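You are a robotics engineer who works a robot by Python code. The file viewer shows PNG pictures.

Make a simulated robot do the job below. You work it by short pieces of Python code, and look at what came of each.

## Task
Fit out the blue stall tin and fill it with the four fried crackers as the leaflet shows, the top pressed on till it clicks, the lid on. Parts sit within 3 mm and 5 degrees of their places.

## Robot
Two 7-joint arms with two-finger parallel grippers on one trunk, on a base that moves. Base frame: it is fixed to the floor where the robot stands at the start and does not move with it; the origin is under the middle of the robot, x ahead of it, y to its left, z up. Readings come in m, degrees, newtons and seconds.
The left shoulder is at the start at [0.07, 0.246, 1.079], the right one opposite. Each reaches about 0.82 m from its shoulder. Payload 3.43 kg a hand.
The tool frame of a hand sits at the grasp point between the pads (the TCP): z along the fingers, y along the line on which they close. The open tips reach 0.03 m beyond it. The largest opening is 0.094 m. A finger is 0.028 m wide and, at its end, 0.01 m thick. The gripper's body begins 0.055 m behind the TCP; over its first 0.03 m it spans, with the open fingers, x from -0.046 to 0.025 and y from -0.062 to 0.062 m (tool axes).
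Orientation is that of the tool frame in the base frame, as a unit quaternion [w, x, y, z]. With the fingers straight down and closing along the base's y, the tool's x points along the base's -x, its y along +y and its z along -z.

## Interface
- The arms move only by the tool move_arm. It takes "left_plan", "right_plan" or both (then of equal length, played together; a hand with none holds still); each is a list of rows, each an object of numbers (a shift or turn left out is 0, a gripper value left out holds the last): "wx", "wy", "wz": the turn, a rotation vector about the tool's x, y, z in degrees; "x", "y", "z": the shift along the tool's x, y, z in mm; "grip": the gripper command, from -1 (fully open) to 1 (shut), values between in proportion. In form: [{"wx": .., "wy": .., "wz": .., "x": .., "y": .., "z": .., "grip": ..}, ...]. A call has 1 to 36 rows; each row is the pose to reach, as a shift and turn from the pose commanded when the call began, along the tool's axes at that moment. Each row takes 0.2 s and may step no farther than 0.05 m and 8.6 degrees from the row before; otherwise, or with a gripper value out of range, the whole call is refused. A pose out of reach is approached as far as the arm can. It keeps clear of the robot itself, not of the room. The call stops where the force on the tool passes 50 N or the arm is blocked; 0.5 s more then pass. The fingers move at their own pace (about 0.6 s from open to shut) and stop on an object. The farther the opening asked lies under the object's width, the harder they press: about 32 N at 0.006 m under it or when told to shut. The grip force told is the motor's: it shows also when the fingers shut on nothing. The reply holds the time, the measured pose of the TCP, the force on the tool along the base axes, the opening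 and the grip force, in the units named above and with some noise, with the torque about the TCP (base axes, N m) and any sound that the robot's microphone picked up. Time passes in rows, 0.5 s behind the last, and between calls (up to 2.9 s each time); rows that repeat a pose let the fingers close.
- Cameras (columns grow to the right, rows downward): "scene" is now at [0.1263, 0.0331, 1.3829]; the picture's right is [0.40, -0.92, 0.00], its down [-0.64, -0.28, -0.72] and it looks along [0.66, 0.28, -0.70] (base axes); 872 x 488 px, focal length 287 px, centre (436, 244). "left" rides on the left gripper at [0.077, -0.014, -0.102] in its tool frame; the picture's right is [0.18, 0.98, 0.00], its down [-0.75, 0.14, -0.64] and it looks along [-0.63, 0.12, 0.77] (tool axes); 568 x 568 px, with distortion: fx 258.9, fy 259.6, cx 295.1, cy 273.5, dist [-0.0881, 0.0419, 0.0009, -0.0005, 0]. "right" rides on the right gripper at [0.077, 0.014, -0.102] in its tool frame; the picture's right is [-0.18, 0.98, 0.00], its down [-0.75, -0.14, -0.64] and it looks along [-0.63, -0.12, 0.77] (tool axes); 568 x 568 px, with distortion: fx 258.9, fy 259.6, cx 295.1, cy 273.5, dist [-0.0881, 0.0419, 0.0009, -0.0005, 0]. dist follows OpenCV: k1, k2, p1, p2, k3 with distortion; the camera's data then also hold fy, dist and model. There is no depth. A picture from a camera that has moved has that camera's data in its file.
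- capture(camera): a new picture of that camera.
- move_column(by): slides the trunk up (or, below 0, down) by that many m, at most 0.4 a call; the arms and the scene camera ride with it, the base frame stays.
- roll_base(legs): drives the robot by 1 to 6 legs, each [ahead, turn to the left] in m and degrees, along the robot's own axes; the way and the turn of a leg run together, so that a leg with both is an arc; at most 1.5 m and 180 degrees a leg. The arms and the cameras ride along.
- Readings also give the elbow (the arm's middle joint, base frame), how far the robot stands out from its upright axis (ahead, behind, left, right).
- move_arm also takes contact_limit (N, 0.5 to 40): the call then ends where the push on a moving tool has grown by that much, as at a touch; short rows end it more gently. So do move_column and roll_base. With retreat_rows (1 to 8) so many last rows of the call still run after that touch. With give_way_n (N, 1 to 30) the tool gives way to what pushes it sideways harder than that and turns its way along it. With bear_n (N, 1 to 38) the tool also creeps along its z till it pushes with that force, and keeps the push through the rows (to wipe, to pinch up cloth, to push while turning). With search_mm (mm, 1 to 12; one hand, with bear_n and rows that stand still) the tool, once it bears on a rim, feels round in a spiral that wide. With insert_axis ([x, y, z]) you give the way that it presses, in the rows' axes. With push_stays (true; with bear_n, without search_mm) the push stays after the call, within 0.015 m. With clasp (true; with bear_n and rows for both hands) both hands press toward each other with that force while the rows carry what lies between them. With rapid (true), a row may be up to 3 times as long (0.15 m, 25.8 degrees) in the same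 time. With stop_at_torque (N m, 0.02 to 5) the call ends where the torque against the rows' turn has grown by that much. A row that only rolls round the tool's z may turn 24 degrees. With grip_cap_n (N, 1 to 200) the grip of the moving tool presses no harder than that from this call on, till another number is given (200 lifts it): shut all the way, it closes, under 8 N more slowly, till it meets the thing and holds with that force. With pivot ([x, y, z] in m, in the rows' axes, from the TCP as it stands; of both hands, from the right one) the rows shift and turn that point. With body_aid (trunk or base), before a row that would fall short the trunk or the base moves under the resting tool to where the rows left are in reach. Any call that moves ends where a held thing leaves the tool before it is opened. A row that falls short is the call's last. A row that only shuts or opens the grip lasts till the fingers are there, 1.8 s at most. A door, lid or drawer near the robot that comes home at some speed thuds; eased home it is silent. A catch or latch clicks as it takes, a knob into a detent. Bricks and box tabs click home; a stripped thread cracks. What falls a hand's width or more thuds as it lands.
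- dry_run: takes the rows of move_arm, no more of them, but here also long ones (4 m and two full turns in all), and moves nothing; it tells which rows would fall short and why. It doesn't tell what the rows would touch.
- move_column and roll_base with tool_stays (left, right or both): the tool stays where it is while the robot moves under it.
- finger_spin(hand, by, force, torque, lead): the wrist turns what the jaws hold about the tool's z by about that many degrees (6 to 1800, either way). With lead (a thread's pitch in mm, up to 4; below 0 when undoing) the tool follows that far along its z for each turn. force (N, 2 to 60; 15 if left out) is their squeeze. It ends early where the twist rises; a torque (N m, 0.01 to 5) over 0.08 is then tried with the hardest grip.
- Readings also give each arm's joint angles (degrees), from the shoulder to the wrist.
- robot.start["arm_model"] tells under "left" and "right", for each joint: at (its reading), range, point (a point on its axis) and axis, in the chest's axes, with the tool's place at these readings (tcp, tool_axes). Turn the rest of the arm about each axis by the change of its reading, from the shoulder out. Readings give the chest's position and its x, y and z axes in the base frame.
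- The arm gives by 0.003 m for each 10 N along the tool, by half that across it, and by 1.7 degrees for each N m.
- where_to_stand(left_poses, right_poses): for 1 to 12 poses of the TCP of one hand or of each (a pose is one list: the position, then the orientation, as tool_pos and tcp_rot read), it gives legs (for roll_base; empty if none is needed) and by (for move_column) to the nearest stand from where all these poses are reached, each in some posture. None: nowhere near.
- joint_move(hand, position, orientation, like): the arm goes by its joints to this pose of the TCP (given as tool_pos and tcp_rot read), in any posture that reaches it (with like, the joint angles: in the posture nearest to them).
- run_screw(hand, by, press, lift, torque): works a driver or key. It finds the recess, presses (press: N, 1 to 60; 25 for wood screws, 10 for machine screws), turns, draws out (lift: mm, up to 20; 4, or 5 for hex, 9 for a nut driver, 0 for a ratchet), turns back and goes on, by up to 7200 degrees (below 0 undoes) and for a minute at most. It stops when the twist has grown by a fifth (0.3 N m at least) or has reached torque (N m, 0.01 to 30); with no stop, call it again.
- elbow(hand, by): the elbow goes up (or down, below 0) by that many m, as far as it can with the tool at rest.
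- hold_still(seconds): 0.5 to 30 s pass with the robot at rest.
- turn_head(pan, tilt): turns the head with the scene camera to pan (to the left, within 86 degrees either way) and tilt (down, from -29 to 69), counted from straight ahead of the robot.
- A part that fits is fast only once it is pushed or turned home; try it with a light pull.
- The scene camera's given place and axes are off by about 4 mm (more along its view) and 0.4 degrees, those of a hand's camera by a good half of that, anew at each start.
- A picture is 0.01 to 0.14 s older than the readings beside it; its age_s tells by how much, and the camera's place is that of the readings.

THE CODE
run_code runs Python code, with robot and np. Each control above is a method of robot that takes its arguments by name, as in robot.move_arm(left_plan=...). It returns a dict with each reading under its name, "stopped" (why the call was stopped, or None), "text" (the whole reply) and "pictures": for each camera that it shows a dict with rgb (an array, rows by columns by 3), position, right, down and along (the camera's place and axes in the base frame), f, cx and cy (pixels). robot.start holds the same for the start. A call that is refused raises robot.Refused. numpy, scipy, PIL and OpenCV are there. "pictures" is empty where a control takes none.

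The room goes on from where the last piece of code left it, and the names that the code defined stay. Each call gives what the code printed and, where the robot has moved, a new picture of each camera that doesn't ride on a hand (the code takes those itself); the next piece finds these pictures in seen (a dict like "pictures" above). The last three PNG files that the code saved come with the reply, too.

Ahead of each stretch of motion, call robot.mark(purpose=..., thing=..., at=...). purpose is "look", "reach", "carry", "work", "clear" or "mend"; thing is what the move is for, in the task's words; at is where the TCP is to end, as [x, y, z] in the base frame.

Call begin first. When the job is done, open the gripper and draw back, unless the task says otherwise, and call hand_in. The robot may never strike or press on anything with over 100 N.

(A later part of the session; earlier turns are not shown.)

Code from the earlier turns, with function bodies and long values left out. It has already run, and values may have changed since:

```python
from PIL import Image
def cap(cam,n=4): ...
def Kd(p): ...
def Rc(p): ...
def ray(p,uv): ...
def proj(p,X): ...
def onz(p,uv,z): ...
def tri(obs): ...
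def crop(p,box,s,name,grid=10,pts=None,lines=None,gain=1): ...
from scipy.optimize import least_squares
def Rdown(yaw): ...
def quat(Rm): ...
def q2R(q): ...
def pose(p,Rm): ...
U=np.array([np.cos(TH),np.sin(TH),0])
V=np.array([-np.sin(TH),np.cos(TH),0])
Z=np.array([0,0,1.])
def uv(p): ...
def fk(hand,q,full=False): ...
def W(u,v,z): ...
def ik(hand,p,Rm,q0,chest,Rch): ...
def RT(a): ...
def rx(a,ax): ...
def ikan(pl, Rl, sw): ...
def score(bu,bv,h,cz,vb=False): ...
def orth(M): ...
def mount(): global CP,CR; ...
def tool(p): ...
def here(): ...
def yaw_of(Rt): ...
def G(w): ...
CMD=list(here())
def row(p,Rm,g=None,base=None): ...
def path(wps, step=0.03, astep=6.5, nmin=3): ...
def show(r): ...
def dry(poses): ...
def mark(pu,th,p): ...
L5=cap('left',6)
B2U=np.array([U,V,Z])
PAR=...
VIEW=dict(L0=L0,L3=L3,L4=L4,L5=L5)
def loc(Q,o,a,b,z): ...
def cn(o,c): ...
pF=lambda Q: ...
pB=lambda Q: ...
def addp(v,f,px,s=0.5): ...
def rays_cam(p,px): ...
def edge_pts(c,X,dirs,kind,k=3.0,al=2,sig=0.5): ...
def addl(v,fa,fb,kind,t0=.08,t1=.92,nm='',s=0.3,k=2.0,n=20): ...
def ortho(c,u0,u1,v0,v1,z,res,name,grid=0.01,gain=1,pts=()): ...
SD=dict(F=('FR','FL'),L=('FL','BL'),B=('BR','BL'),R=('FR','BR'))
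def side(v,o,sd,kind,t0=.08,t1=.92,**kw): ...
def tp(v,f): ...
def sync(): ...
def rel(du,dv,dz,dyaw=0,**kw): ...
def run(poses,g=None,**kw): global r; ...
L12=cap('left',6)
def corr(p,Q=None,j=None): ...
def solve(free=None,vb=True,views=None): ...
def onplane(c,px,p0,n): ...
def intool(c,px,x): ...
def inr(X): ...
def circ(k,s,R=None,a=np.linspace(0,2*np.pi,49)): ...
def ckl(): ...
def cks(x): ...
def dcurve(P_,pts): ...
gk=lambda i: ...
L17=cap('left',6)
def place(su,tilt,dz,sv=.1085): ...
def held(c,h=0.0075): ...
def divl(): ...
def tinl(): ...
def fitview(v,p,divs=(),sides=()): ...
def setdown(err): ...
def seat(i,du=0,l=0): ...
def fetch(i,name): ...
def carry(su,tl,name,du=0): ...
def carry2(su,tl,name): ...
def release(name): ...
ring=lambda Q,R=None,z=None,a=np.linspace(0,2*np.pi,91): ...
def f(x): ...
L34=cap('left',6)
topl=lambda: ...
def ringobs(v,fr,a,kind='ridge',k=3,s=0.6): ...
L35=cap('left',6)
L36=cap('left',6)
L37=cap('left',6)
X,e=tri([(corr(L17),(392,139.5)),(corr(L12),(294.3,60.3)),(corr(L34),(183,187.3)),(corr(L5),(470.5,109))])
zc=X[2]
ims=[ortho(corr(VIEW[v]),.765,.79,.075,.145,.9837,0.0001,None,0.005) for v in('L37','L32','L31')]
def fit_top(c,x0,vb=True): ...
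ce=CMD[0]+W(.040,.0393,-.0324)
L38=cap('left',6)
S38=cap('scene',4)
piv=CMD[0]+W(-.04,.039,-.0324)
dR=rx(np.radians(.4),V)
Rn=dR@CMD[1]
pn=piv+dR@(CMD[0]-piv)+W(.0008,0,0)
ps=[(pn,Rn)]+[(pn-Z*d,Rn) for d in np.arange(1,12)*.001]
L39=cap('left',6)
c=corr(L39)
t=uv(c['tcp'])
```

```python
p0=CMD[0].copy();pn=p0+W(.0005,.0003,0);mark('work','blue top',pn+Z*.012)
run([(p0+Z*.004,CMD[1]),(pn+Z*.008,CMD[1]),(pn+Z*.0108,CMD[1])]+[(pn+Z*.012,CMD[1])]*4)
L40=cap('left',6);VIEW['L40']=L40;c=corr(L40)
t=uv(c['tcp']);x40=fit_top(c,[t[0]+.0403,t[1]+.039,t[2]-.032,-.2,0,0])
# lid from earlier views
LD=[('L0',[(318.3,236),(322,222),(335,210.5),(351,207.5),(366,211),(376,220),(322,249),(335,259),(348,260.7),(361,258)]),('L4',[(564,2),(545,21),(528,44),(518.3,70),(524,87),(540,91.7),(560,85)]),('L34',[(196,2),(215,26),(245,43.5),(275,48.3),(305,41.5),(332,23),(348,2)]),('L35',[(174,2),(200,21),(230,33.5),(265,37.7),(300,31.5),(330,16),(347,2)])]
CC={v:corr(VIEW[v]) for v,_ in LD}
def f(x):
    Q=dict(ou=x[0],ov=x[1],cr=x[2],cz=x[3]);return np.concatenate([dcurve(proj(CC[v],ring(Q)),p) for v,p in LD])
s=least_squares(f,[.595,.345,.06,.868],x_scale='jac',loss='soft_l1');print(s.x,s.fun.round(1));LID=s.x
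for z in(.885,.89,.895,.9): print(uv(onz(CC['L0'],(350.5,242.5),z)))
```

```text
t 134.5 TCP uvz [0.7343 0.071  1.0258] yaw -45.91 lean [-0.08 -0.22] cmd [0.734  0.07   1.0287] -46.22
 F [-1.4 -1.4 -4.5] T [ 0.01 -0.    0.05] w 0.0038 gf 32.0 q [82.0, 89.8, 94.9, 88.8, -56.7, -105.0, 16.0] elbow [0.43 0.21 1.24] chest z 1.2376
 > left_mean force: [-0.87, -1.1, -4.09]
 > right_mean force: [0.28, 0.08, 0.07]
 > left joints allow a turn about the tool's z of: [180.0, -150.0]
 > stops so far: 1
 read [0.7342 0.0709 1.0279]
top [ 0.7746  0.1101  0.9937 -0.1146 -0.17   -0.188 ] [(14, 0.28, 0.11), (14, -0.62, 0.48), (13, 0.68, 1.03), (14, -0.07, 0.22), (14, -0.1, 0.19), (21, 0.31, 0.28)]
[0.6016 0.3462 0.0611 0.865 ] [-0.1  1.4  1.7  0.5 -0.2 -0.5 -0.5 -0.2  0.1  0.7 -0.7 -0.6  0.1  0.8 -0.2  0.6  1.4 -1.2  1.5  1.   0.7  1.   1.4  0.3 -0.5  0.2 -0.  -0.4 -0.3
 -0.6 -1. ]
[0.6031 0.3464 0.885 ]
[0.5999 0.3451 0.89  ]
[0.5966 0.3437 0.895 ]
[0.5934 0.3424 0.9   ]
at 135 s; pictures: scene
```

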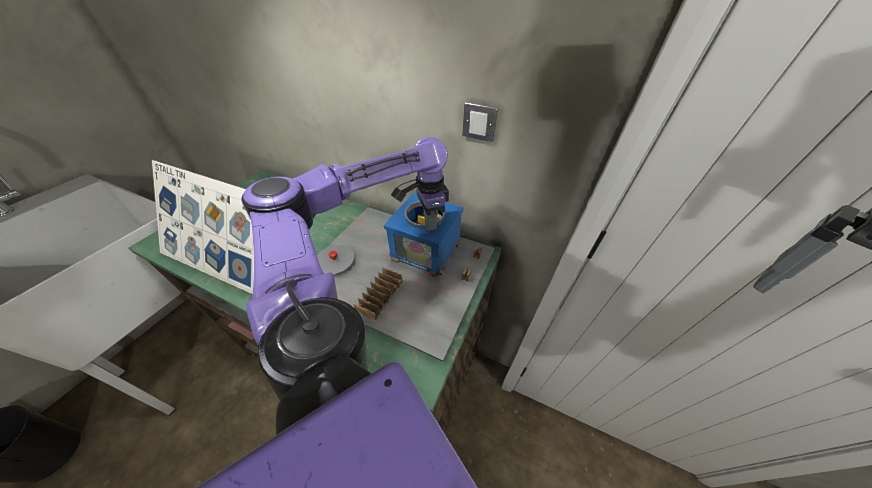

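```python
mark('clear','blue top',CMD[0]+Z*.035)
run([(CMD[0]-Z*.0012,CMD[1])]*2,[1,G(0.046)])
g=W(.6016,.3462,.90);mark('reach','lid',g)
ps=path([(CMD[0]+W(-.004,.005,.035),RT(-45)),(W(.665,.20,1.066),RT(-36)),(W(.607,.33,1.02),RT(-26)),(g+Z*.06,RT(-25))],step=0.03)
dry(ps+[(g,RT(-25))]);run(ps)
L41=cap('left',6);VIEW['L41']=L41;c=corr(L41);S41=cap('scene',4)
lidl=lambda x=LID:[ring(dict(ou=x[0],ov=x[1],cr=x[2],cz=x[3])),ring(dict(ou=x[0],ov=x[1],cr=.011,cz=.889))]
crop(c,(0,0,568,340),3,'a.png',20,lines=lidl())
crop(S41,(370,160,500,290),8,'c.png',10)
```

```text
t 135.2 TCP uvz [0.7352 0.0705 1.0275] yaw -45.84 lean [ 0.04 -0.1 ] cmd [0.734  0.07   1.0275] -46.22
 F [-0.4 -0.6 -0.6] T [-0.03  0.01 -0.01] w 0.0458 gf 0.0 q [82.0, 89.8, 94.9, 88.7, -56.7, -105.0, 16.0] elbow [0.43 0.21 1.24] chest z 1.2378
 > left joints allow a turn about the tool's z of: [180.0, -150.0]
 > stops so far: 1
 read [0.734  0.0692 1.0282]
every row is in reach
t 138.9 TCP uvz [0.6002 0.346  0.9575] yaw -24.97 lean [ 0.02 -0.31] cmd [0.6016 0.3462 0.96  ] -25.0
 F [ 0.4 -0.1 -0.8] T [ 0.03  0.01 -0.01] w 0.0458 gf 0.0 q [90.5, 119.5, 75.2, 79.6, -60.6, -90.5, -8.7] elbow [0.29 0.26 1.23] chest z 1.2379
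 > left joints allow a turn about the tool's z of: [170.0, -190.0]
 > stops so far: 1
 read [0.6013 0.3457 0.9591]
at 139 s; pictures: scene, a.png, c.png
```

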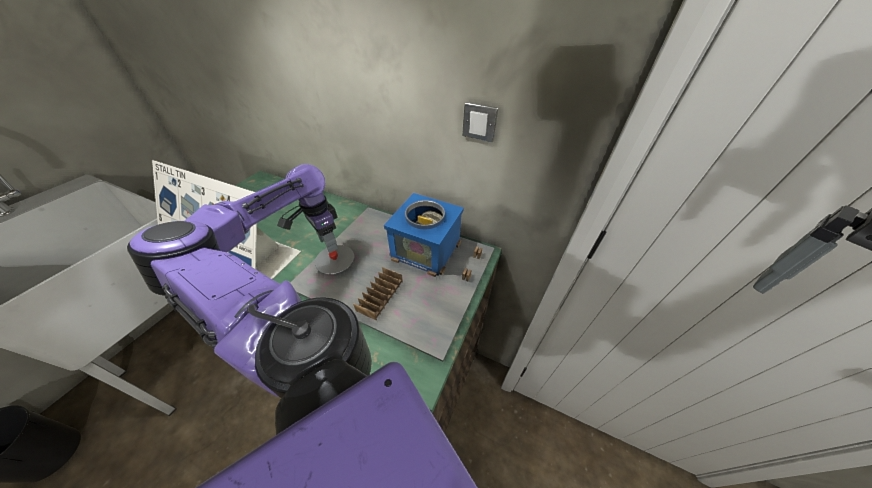

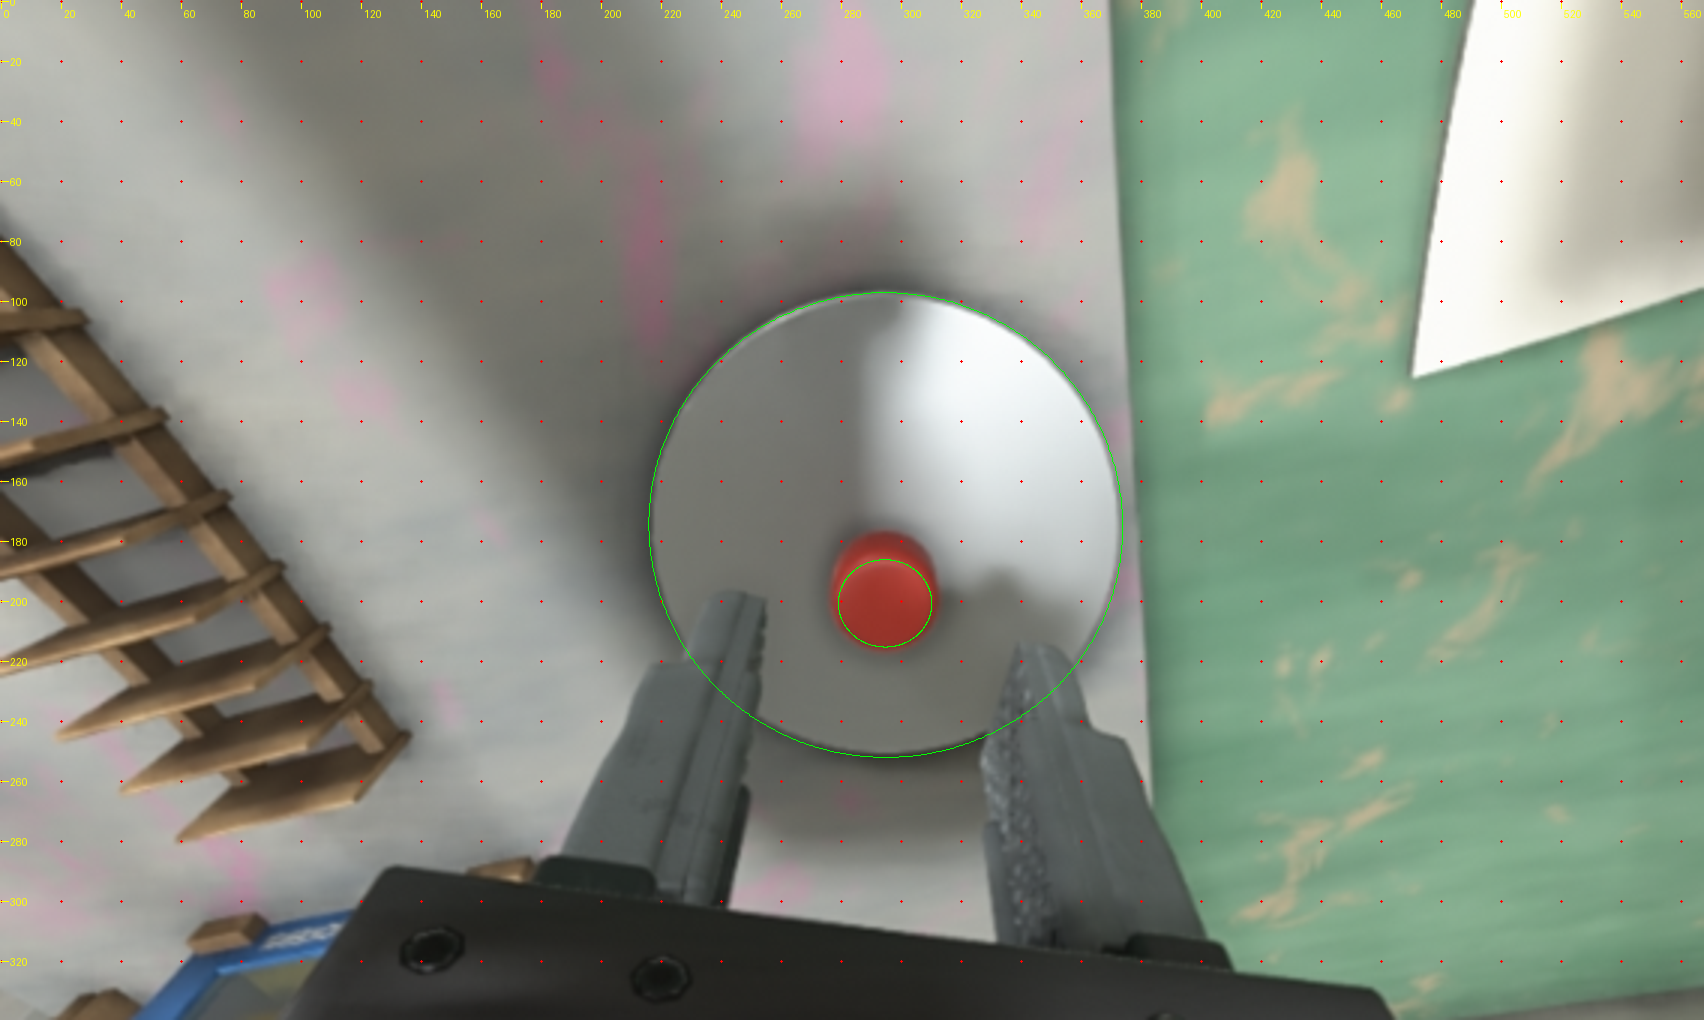

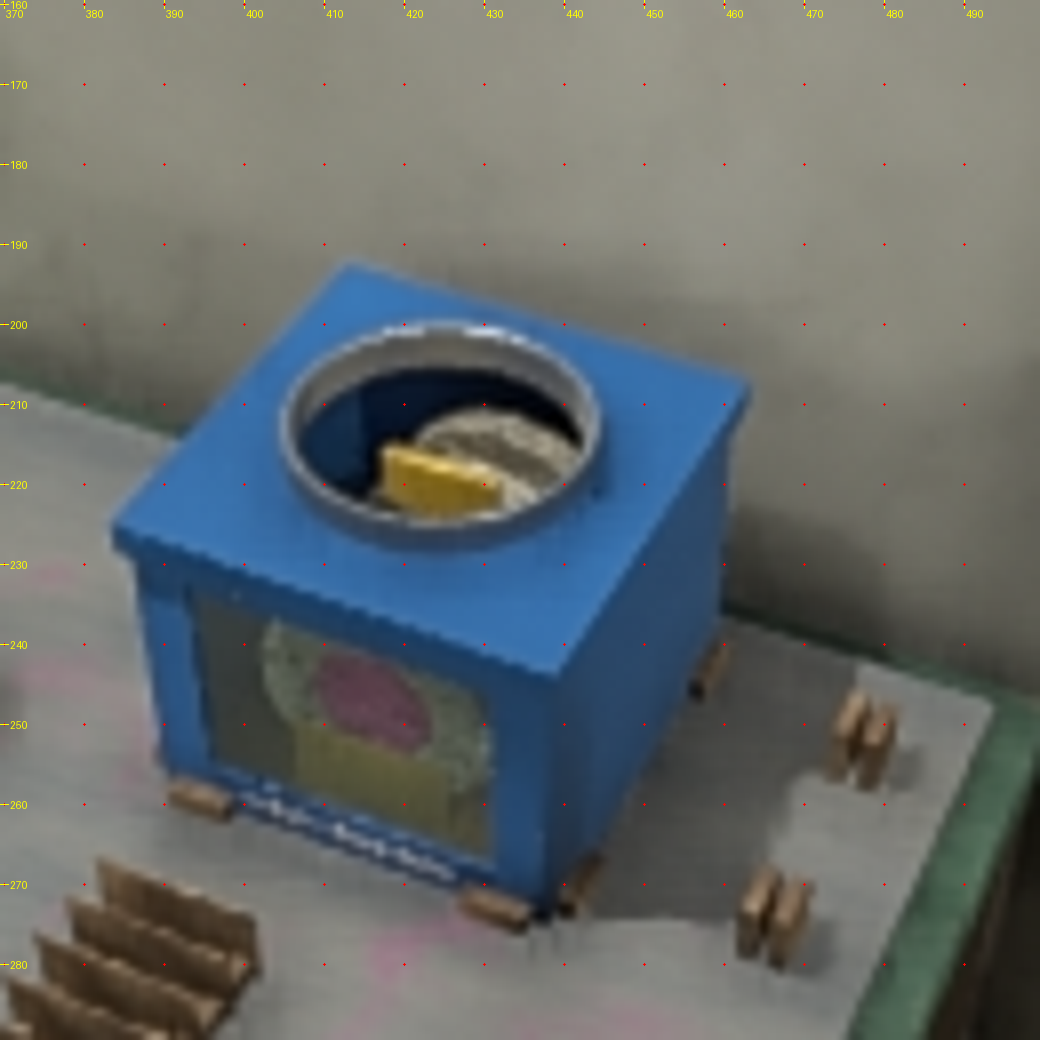

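```python
CMD[:]=[W(.6007,.346,.9587),c['Rt']]
g=W(.6016,.3462,.9005)
run(path([(g,RT(-25))],step=0.022))
run([tuple(CMD)],1)
L42=cap('left',6);VIEW['L42']=L42;c=corr(L42)
crop(c,(130,70,460,330),4,'a.png',20,lines=lidl())
```

```text
t 140.2 TCP uvz [0.6012 0.347  0.9001] yaw -24.95 lean [ 0.03 -0.24] cmd [0.6016 0.3462 0.9005] -25.0
 F [-0.3 -0.1 -0.5] T [0.   0.01 0.01] w 0.0458 gf 0.0 q [95.2, 116.0, 62.9, 74.9, -63.1, -80.2, -13.8] elbow [0.31 0.26 1.21] chest z 1.2373
 > left joints allow a turn about the tool's z of: [160.0, -190.0]
 > stops so far: 1
 read [0.6021 0.3476 0.8995]
t 140.8 TCP uvz [0.6013 0.3472 0.8998] yaw -24.95 lean [-0.07  0.01] cmd [0.6016 0.3462 0.9005] -25.0
 F [0.7 0.4 0. ] T [ 0.01 -0.03  0.  ] w 0.0242 gf 31.9 q [95.0, 116.0, 63.0, 74.9, -63.2, -80.2, -13.6] elbow [0.31 0.25 1.22] chest z 1.2373
 > left_mean force: [0.14, -0.08, 0.28]
 > right_mean force: [-0.17, -0.01, 0.27]
 > left joints allow a turn about the tool's z of: [160.0, -190.0]
 > stops so far: 1
 read [0.6022 0.3477 0.8998]
at 141 s; pictures: scene, a.png
```

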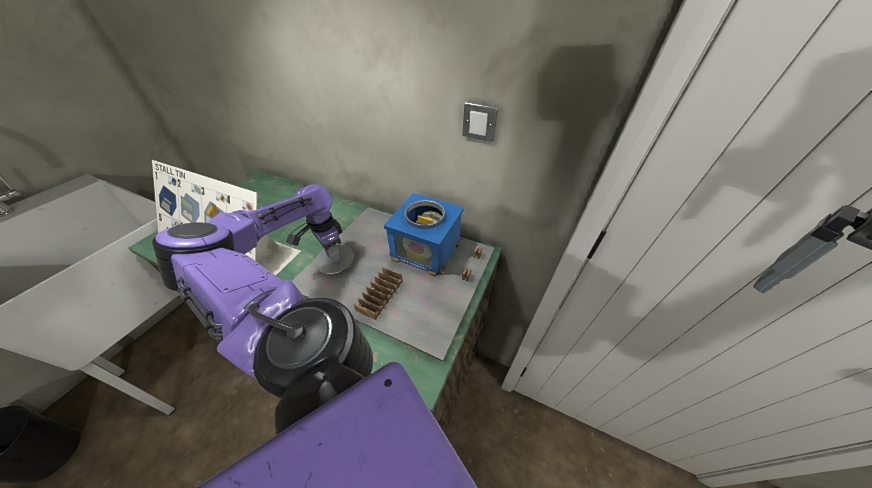

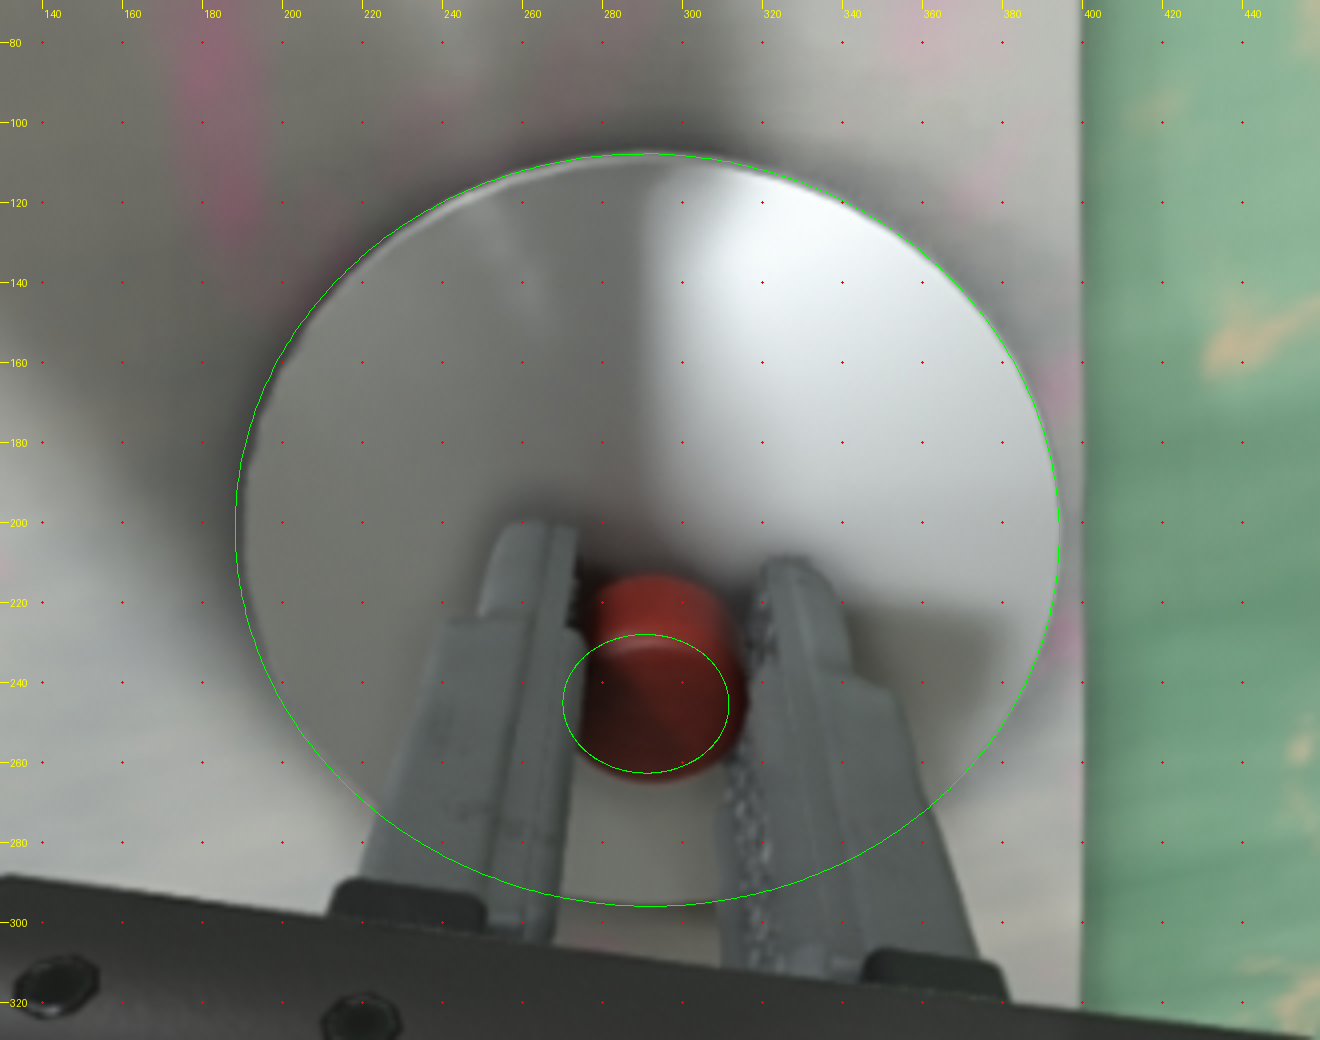

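```python
g=CMD[0].copy();mark('carry','lid',W(.7743,.1089,1.047))
ps=path([(g+W(.003,-.003,.05),RT(-25)),(W(.63,.305,1.04),RT(-25)),(W(.70,.21,1.087),RT(-25)),(W(.765,.121,1.08),RT(-25)),(W(.7743,.1089,1.068),RT(-25))],step=0.03)
dry(ps);print(np.array([uv(p) for p,_ in ps]).round(3))
run(ps)
L43=cap('left',6);VIEW['L43']=L43;c=corr(L43)
PAR.update(wu=.7743,wv=.1089,wy=-.15,wa=PAR['oa'],wz=.9952)
top2=lambda:[[cn('w',k)(PAR) for k in('FR','FL','BL','BR','FR')],ring(dict(ou=PAR['wu'],ov=PAR['wv'],cr=.0585,cz=PAR['wz']+.0139))]
crop(c,(60,20,560,340),3,'a.png',20,lines=top2())
```

```text
every row is in reach
[[0.602 0.346 0.91 ]
 [0.603 0.345 0.93 ]
 [0.606 0.342 0.959]
 [0.611 0.335 0.987]
 [0.618 0.323 1.013]
 [0.628 0.308 1.036]
 [0.641 0.289 1.054]
 [0.657 0.268 1.068]
 [0.673 0.246 1.079]
 [0.69  0.224 1.086]
 [0.707 0.2   1.087]
 [0.725 0.176 1.086]
 [0.742 0.152 1.084]
 [0.759 0.129 1.081]
 [0.77  0.114 1.075]
 [0.774 0.109 1.068]]
t 144.4 TCP uvz [0.7757 0.1108 1.0665] yaw -24.9 lean [-0.01 -0.11] cmd [0.7743 0.1089 1.068 ] -25.0
 F [ 0.6  0.4 -1.1] T [ 0.02 -0.01  0.02] w 0.0242 gf 32.3 q [82.6, 84.1, 101.6, 73.0, -53.7, -115.1, 31.8] elbow [0.45 0.19 1.24] chest z 1.2373
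 > left joints allow a turn about the tool's z of: [200.0, -140.0]
 > stops so far: 1
 read [0.7776 0.1091 1.0668]
at 144 s; pictures: scene, a.png
```

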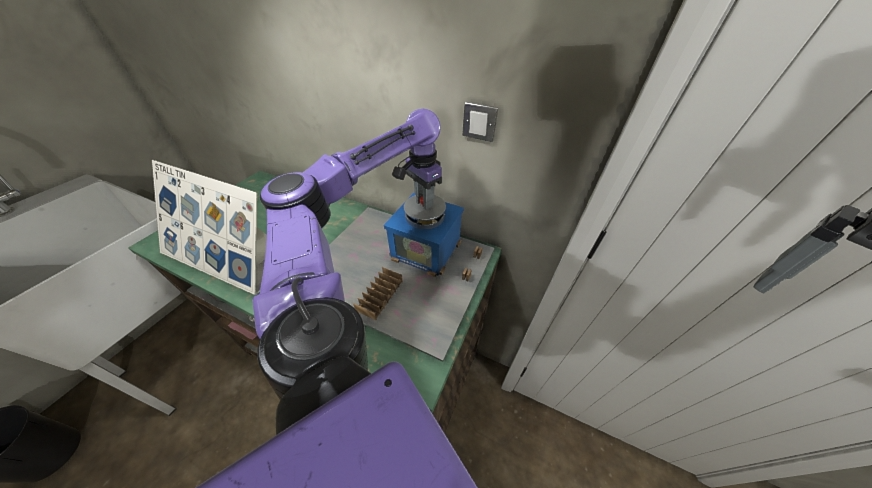

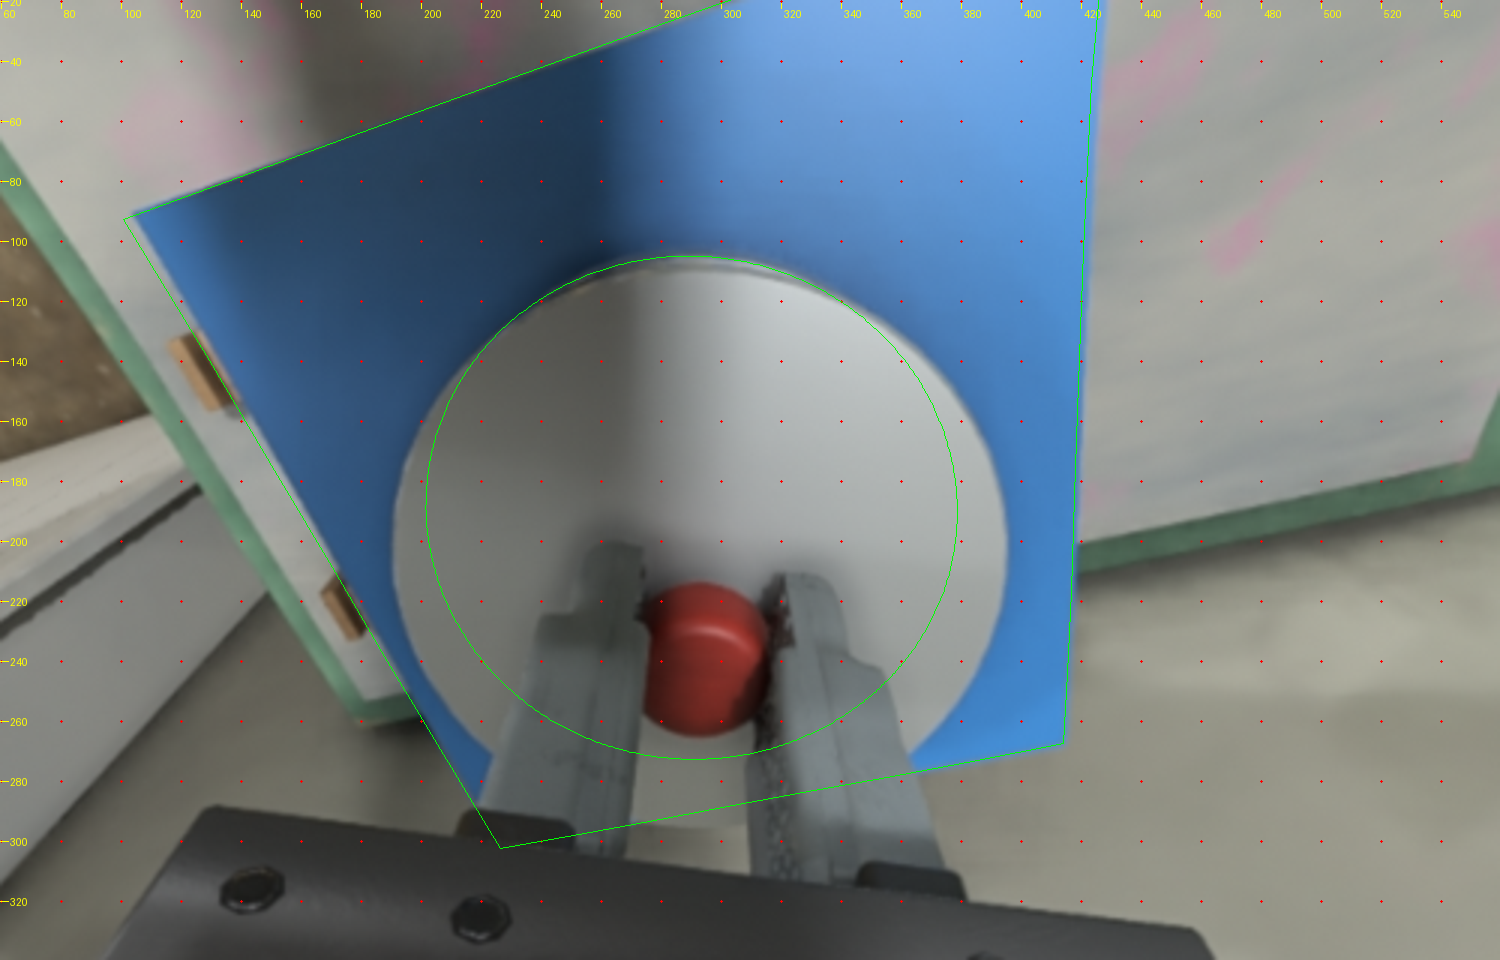

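```python
def lid_vs_top(L):
    c=corr(L,j=np.zeros(6));Q=dict(PAR);ks=['wu','wv','wy','wz'];x=np.array([Q[k] for k in ks])
    for k in(4,2):
        Q.update(zip(ks,x));obs=[]
        for sd,t0,t1 in [('F',.05,.75),('R',.05,.75),('L',.15,.95),('B',.8,.97)]:
            A,B=cn('w',SD[sd][0])(Q),cn('w',SD[sd][1])(Q);obs.append((sd,edge_pts(c,A+np.linspace(t0,t1,14)[:,None]*(B-A),(B-A)/np.linalg.norm(B-A),'step',k)))
        def f(x):
            Q.update(zip(ks,x));return np.concatenate([dcurve(proj(c,np.linspace(cn('w',SD[sd][0])(Q),cn('w',SD[sd][1])(Q),30)),o) for sd,o in obs])
        s=least_squares(f,x,loss='soft_l1',f_scale=.4,x_scale='jac');x=s.x
    print('top',x,s.fun.std())
    t=uv(c['tcp']);y=np.array([t[0],t[1],.0605]);z=t[2]-.0352
    rg=lambda y,a:ring(dict(ou=y[0],ov=y[1],cr=y[2],cz=z),a=a)
    a=np.radians(np.r_[np.arange(30,125,5),np.arange(185,280,5)])
    for k in(4,2):
        X=rg(y,a);D=rg(y,a+1e-3)-X;o=edge_pts(c,X,D/np.linalg.norm(D,axis=1)[:,None],'step',k,al=1)
        s=least_squares(lambda y:np.array(dcurve(proj(c,rg(y,np.linspace(0,2*np.pi,181))),o)),y,loss='soft_l1',f_scale=.4,x_scale='jac');y=s.x
    print('lid',y,z,s.fun.std(),'tcp',t,'offset',y[:2]-x[:2],'height',z-x[3]);return y[:2]-x[:2],z-x[3]
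off,hh=lid_vs_top(L43)
```

```text
top [ 0.7745  0.1101 -0.5911  0.9949] 0.24875542340945372
lid [0.7761 0.1104 0.0609] 1.0312941284949682 0.26948751028290124 tcp [0.7757 0.1108 1.0665] offset [0.0016 0.0003] height 0.03636741173015612
at 144 s; pictures: none, as the robot has not moved
```

```python
pn=CMD[0]-W(off[0],off[1],0)
run([(pn-Z*d,CMD[1]) for d in np.cumsum([.001,.003]+[.002]*10)],contact_limit=4)
L44=cap('left',6);off,hh=lid_vs_top(L44);S44=cap('scene',4)
crop(corr(L44),(60,20,560,340),3,'a.png',20,lines=top2())
crop(S44,(370,160,500,290),8,'c.png',10)
```

```text
t 147.4 TCP uvz [0.7737 0.1093 1.0481] yaw -24.82 lean [0.13 0.09] cmd [0.7727 0.1086 1.0478] -25.0
 F [-1.2 -0.2  0.3] T [ 0.03  0.01 -0.04] w 0.0242 gf 32.2 q [81.3, 84.5, 99.7, 73.6, -55.3, -110.5, 29.7] elbow [0.45 0.19 1.23] chest z 1.2372
 > left joints allow a turn about the tool's z of: [200.0, -140.0]
 > stops so far: 1
 > stopped in row 12 (left hand): the force on the tool changed by as much as was asked; the commanded pose now lies on the row's line, as far along as the tool got
 read [0.7742 0.1089 1.0474]
top [ 0.7739  0.1093 -0.5225  0.9957] 0.20596220852618624
lid [0.7742 0.1092 0.0609] 1.0129211992468306 0.29364442129494506 tcp [0.7737 0.1093 1.0481] offset [ 0.0003 -0.0001] height 0.017248094071052322
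at 147 s; pictures: scene, a.png, c.png
```

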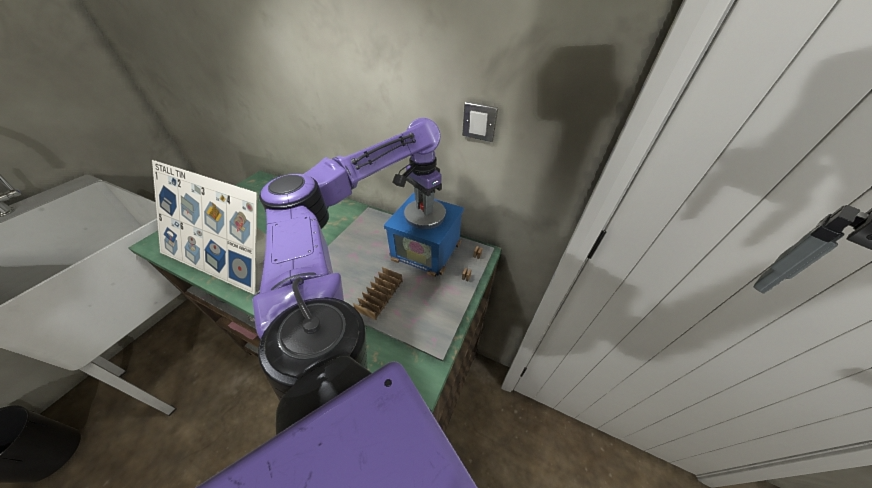

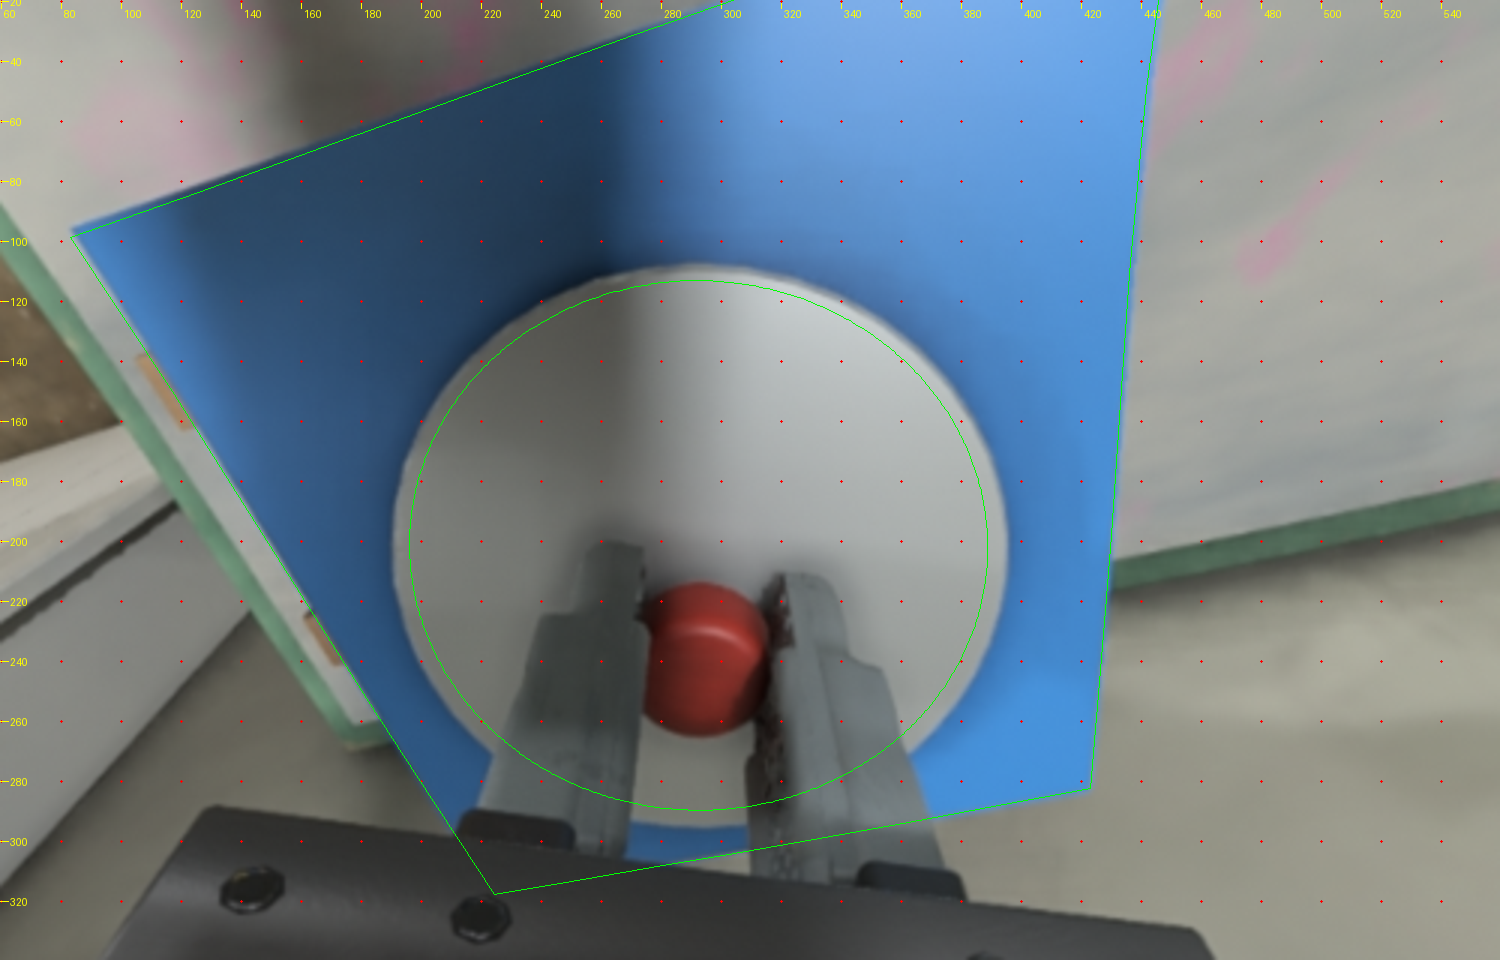

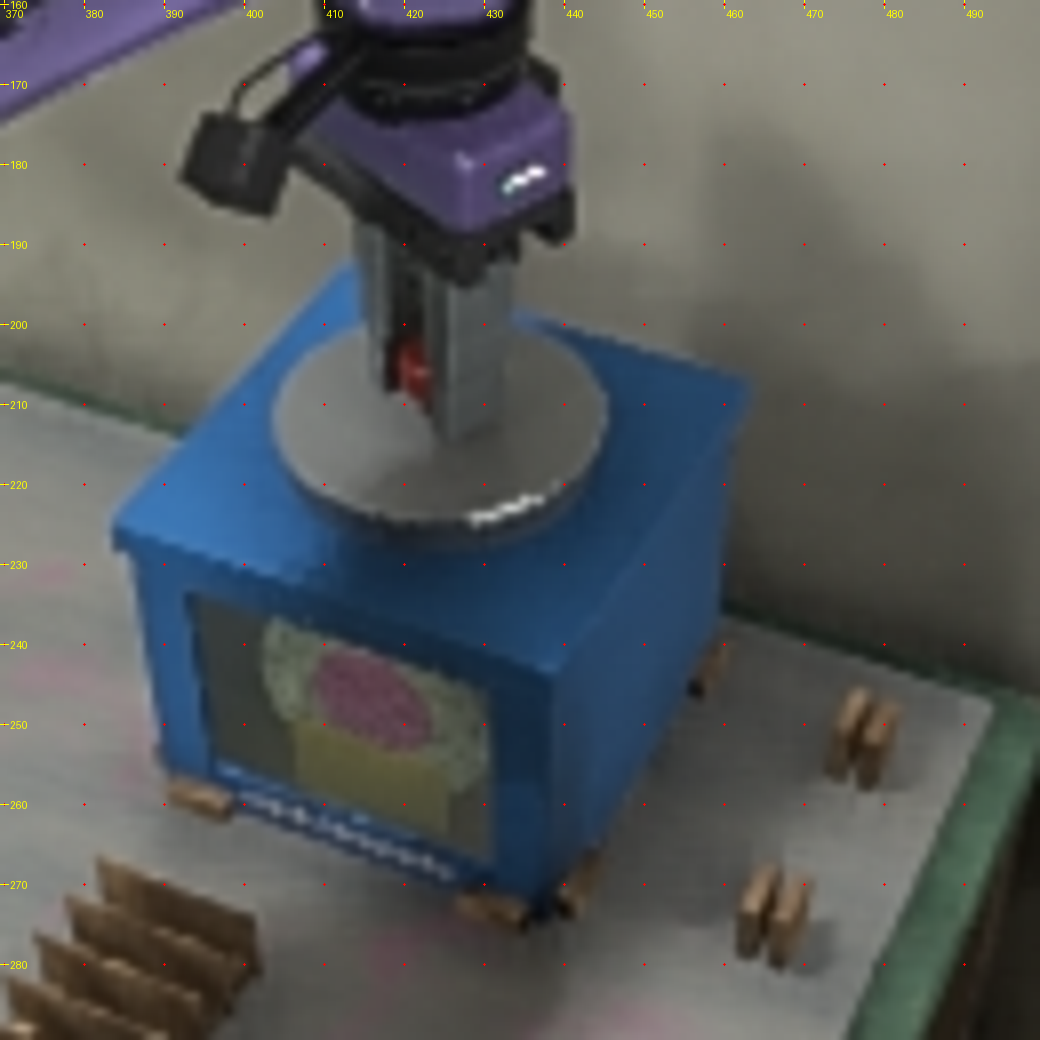

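```python
p0=CMD[0].copy();mark('work','lid',p0)
run([(p0-Z*d,CMD[1]) for d in (.002,.004,.006,.008,.009,.010)],contact_limit=23)
L45=cap('left',6);off,hh=lid_vs_top(L45)
```

```text
t 148.9 TCP uvz [0.7743 0.109  1.0478] yaw -24.92 lean [ 0.44 -0.18] cmd [0.7727 0.1086 1.0378] -25.0
 F [ 4.7  4.1 19.2] T [ 0.02 -0.   -0.04] w 0.0242 gf 32.2 q [81.2, 84.4, 99.5, 73.3, -55.6, -109.6, 28.9] elbow [0.45 0.19 1.23] chest z 1.2382
 > left joints allow a turn about the tool's z of: [200.0, -140.0]
 > stops so far: 1
 read [0.7738 0.1088 1.0473]
top [ 0.7747  0.1088 -0.5827  0.9953] 0.12789493558937076
lid [0.7749 0.1087 0.0609] 1.0126176372781521 0.2325515768858396 tcp [0.7743 0.109  1.0478] offset [ 0.0001 -0.0001] height 0.01727539363532815
at 149 s; pictures: scene
```

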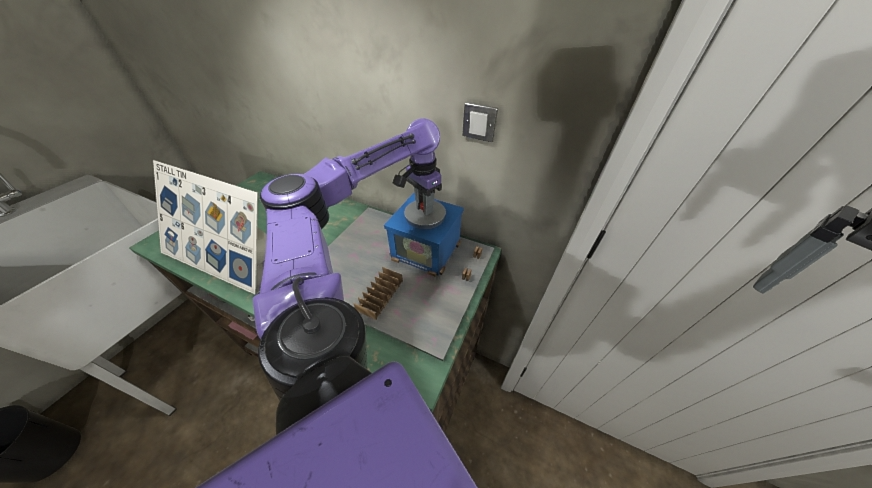

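```python
end=W(.62,.06,1.135);mark('clear','lid',end)
run([(p0-Z*.005,CMD[1]),(p0-Z*.001,CMD[1]),(p0-Z*.0003,CMD[1]),(p0-Z*.0003,CMD[1])],[1,1,1,-1])
ps=path([(p0+W(-.004,0,.045),RT(-25)),(W(.72,.092,1.125),RT(-20)),(end,RT(-10))],step=0.03)
dry(ps);run(ps)
L46=cap('left',6);S46=cap('scene',6);c=corr(L46)
crop(c,(120,20,500,340),4,'a.png',0,lines=seat(0)[:1]+top2()[:1]+[ring(dict(ou=.7743,ov=.1089,cr=.061,cz=1.0122))])
crop(S46,(290,90,520,340),5,'c.png',0)
```

```text
t 150.4 TCP uvz [0.7728 0.1096 1.0478] yaw -24.87 lean [-0.07 -0.17] cmd [0.7727 0.1086 1.0475] -25.0
 F [-0.3  0.4  0.4] T [0.   0.01 0.03] w 0.0939 gf 0.0 q [81.7, 84.7, 99.2, 73.7, -55.1, -110.3, 29.5] elbow [0.45 0.19 1.23] chest z 1.2372
 > left joints allow a turn about the tool's z of: [200.0, -140.0]
 > stops so far: 1
 read [0.774  0.1092 1.0473]
every row is in reach
t 152.8 TCP uvz [0.6208 0.0602 1.135 ] yaw -9.67 lean [ 0.16 -0.09] cmd [0.62  0.06  1.135] -10.0
 F [-0.6  0.8 -0.2] T [ 0.   -0.04 -0.01] w 0.0939 gf 0.0 q [87.6, 106.6, 106.8, 115.5, -37.0, -128.6, 75.9] elbow [0.35 0.24 1.25] chest z 1.2368
 > left joints allow a turn about the tool's z of: [270.0, -140.0]
 > stops so far: 1
 read [0.6224 0.0599 1.1353]
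at 153 s; pictures: scene, a.png, c.png
```

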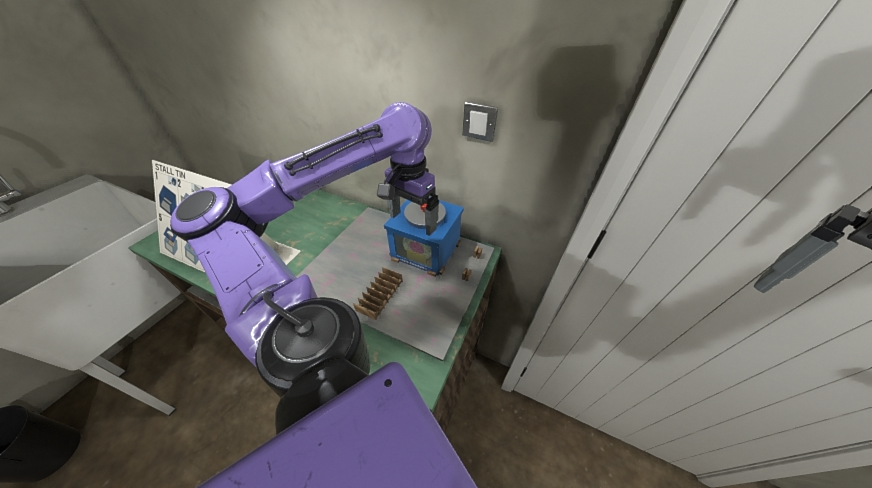

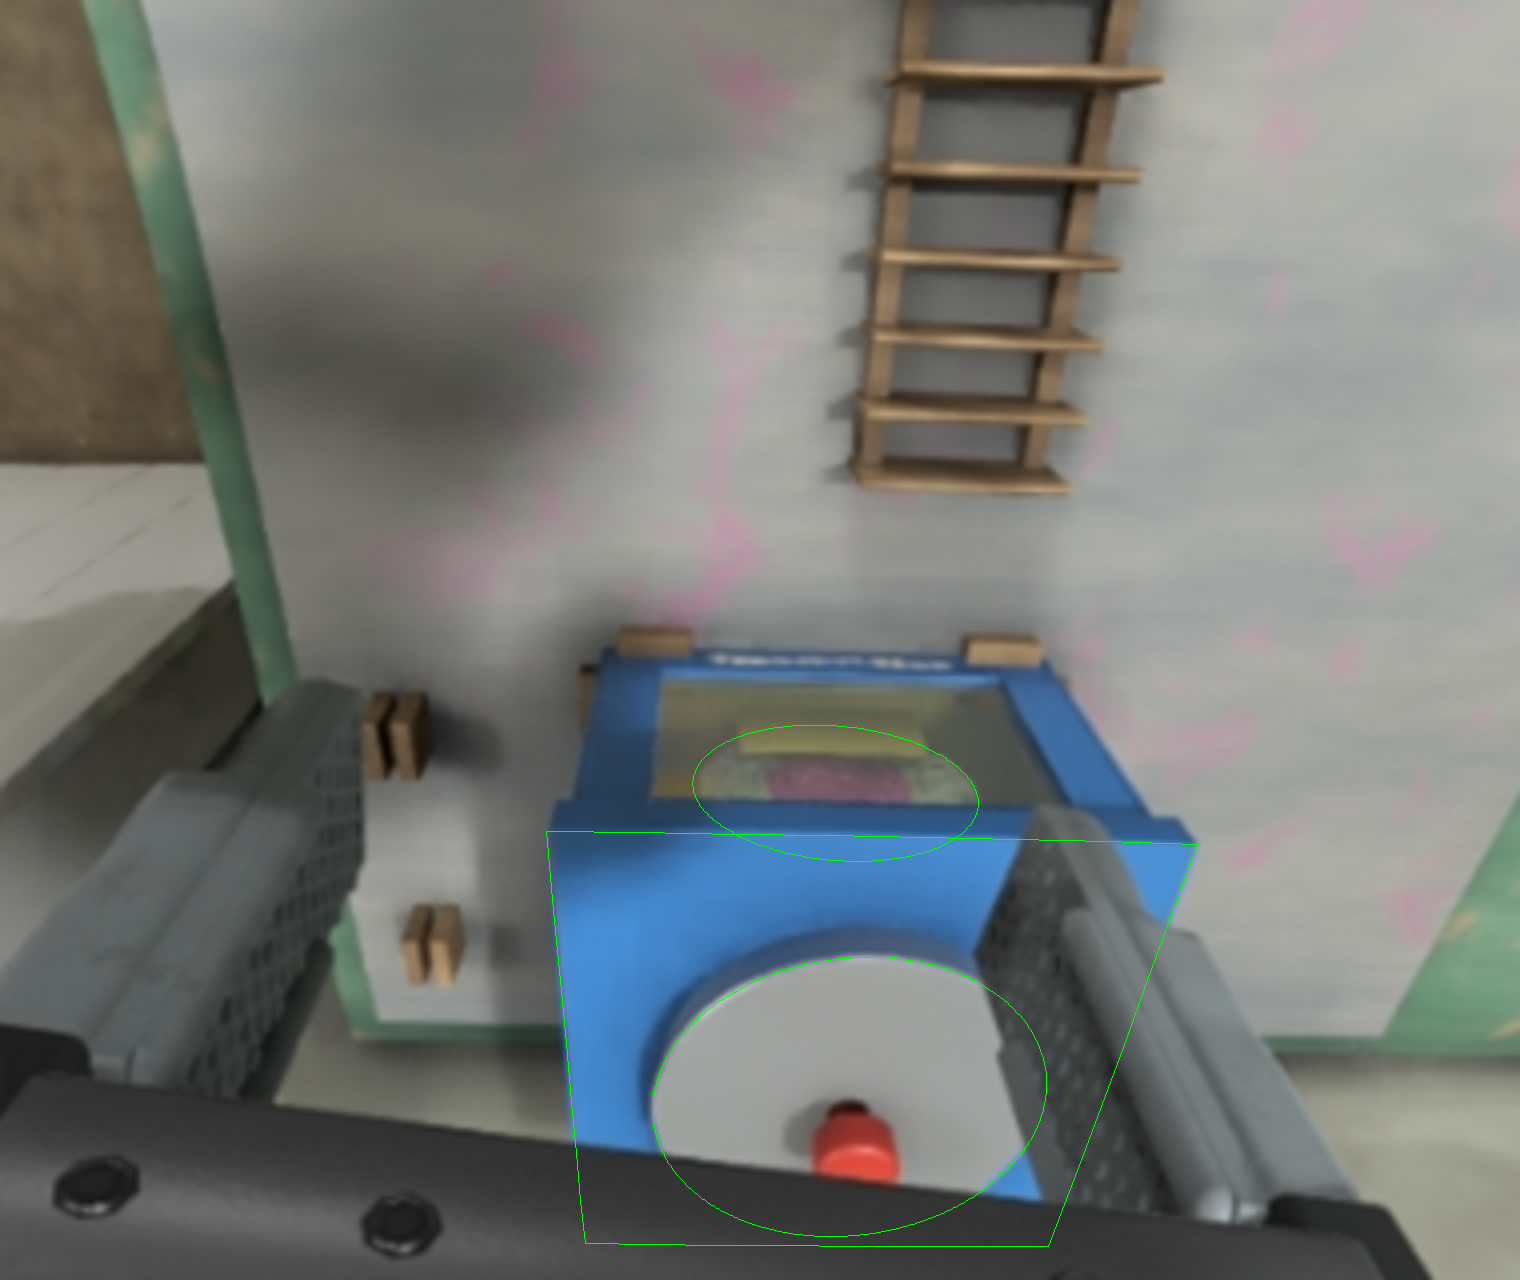

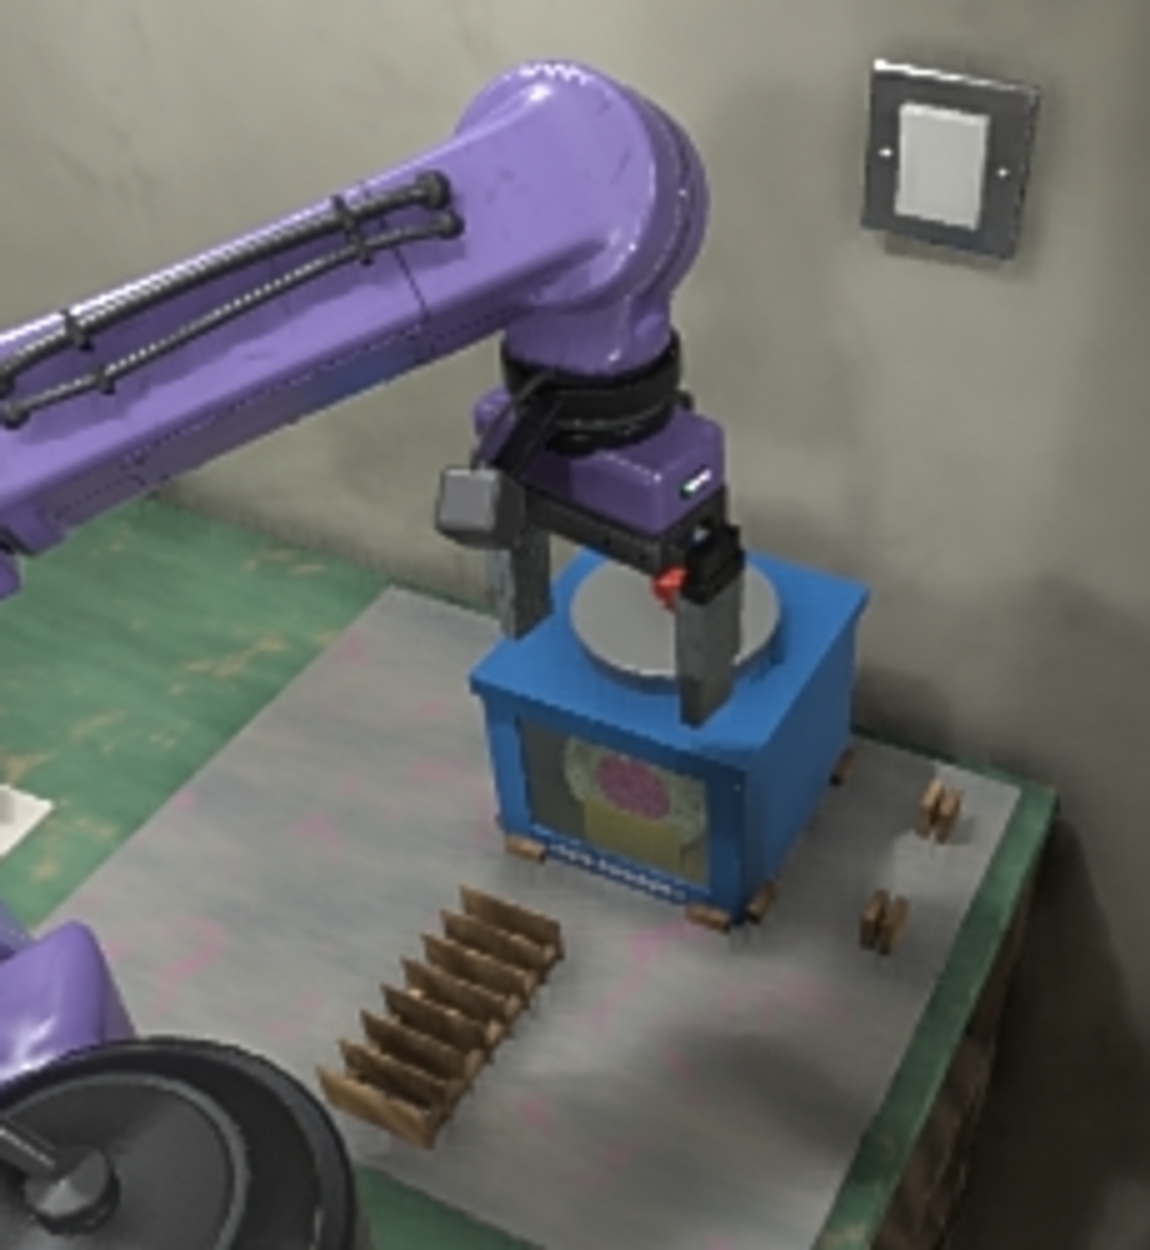

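Request:
hand_in()

```text
Handed in.
```

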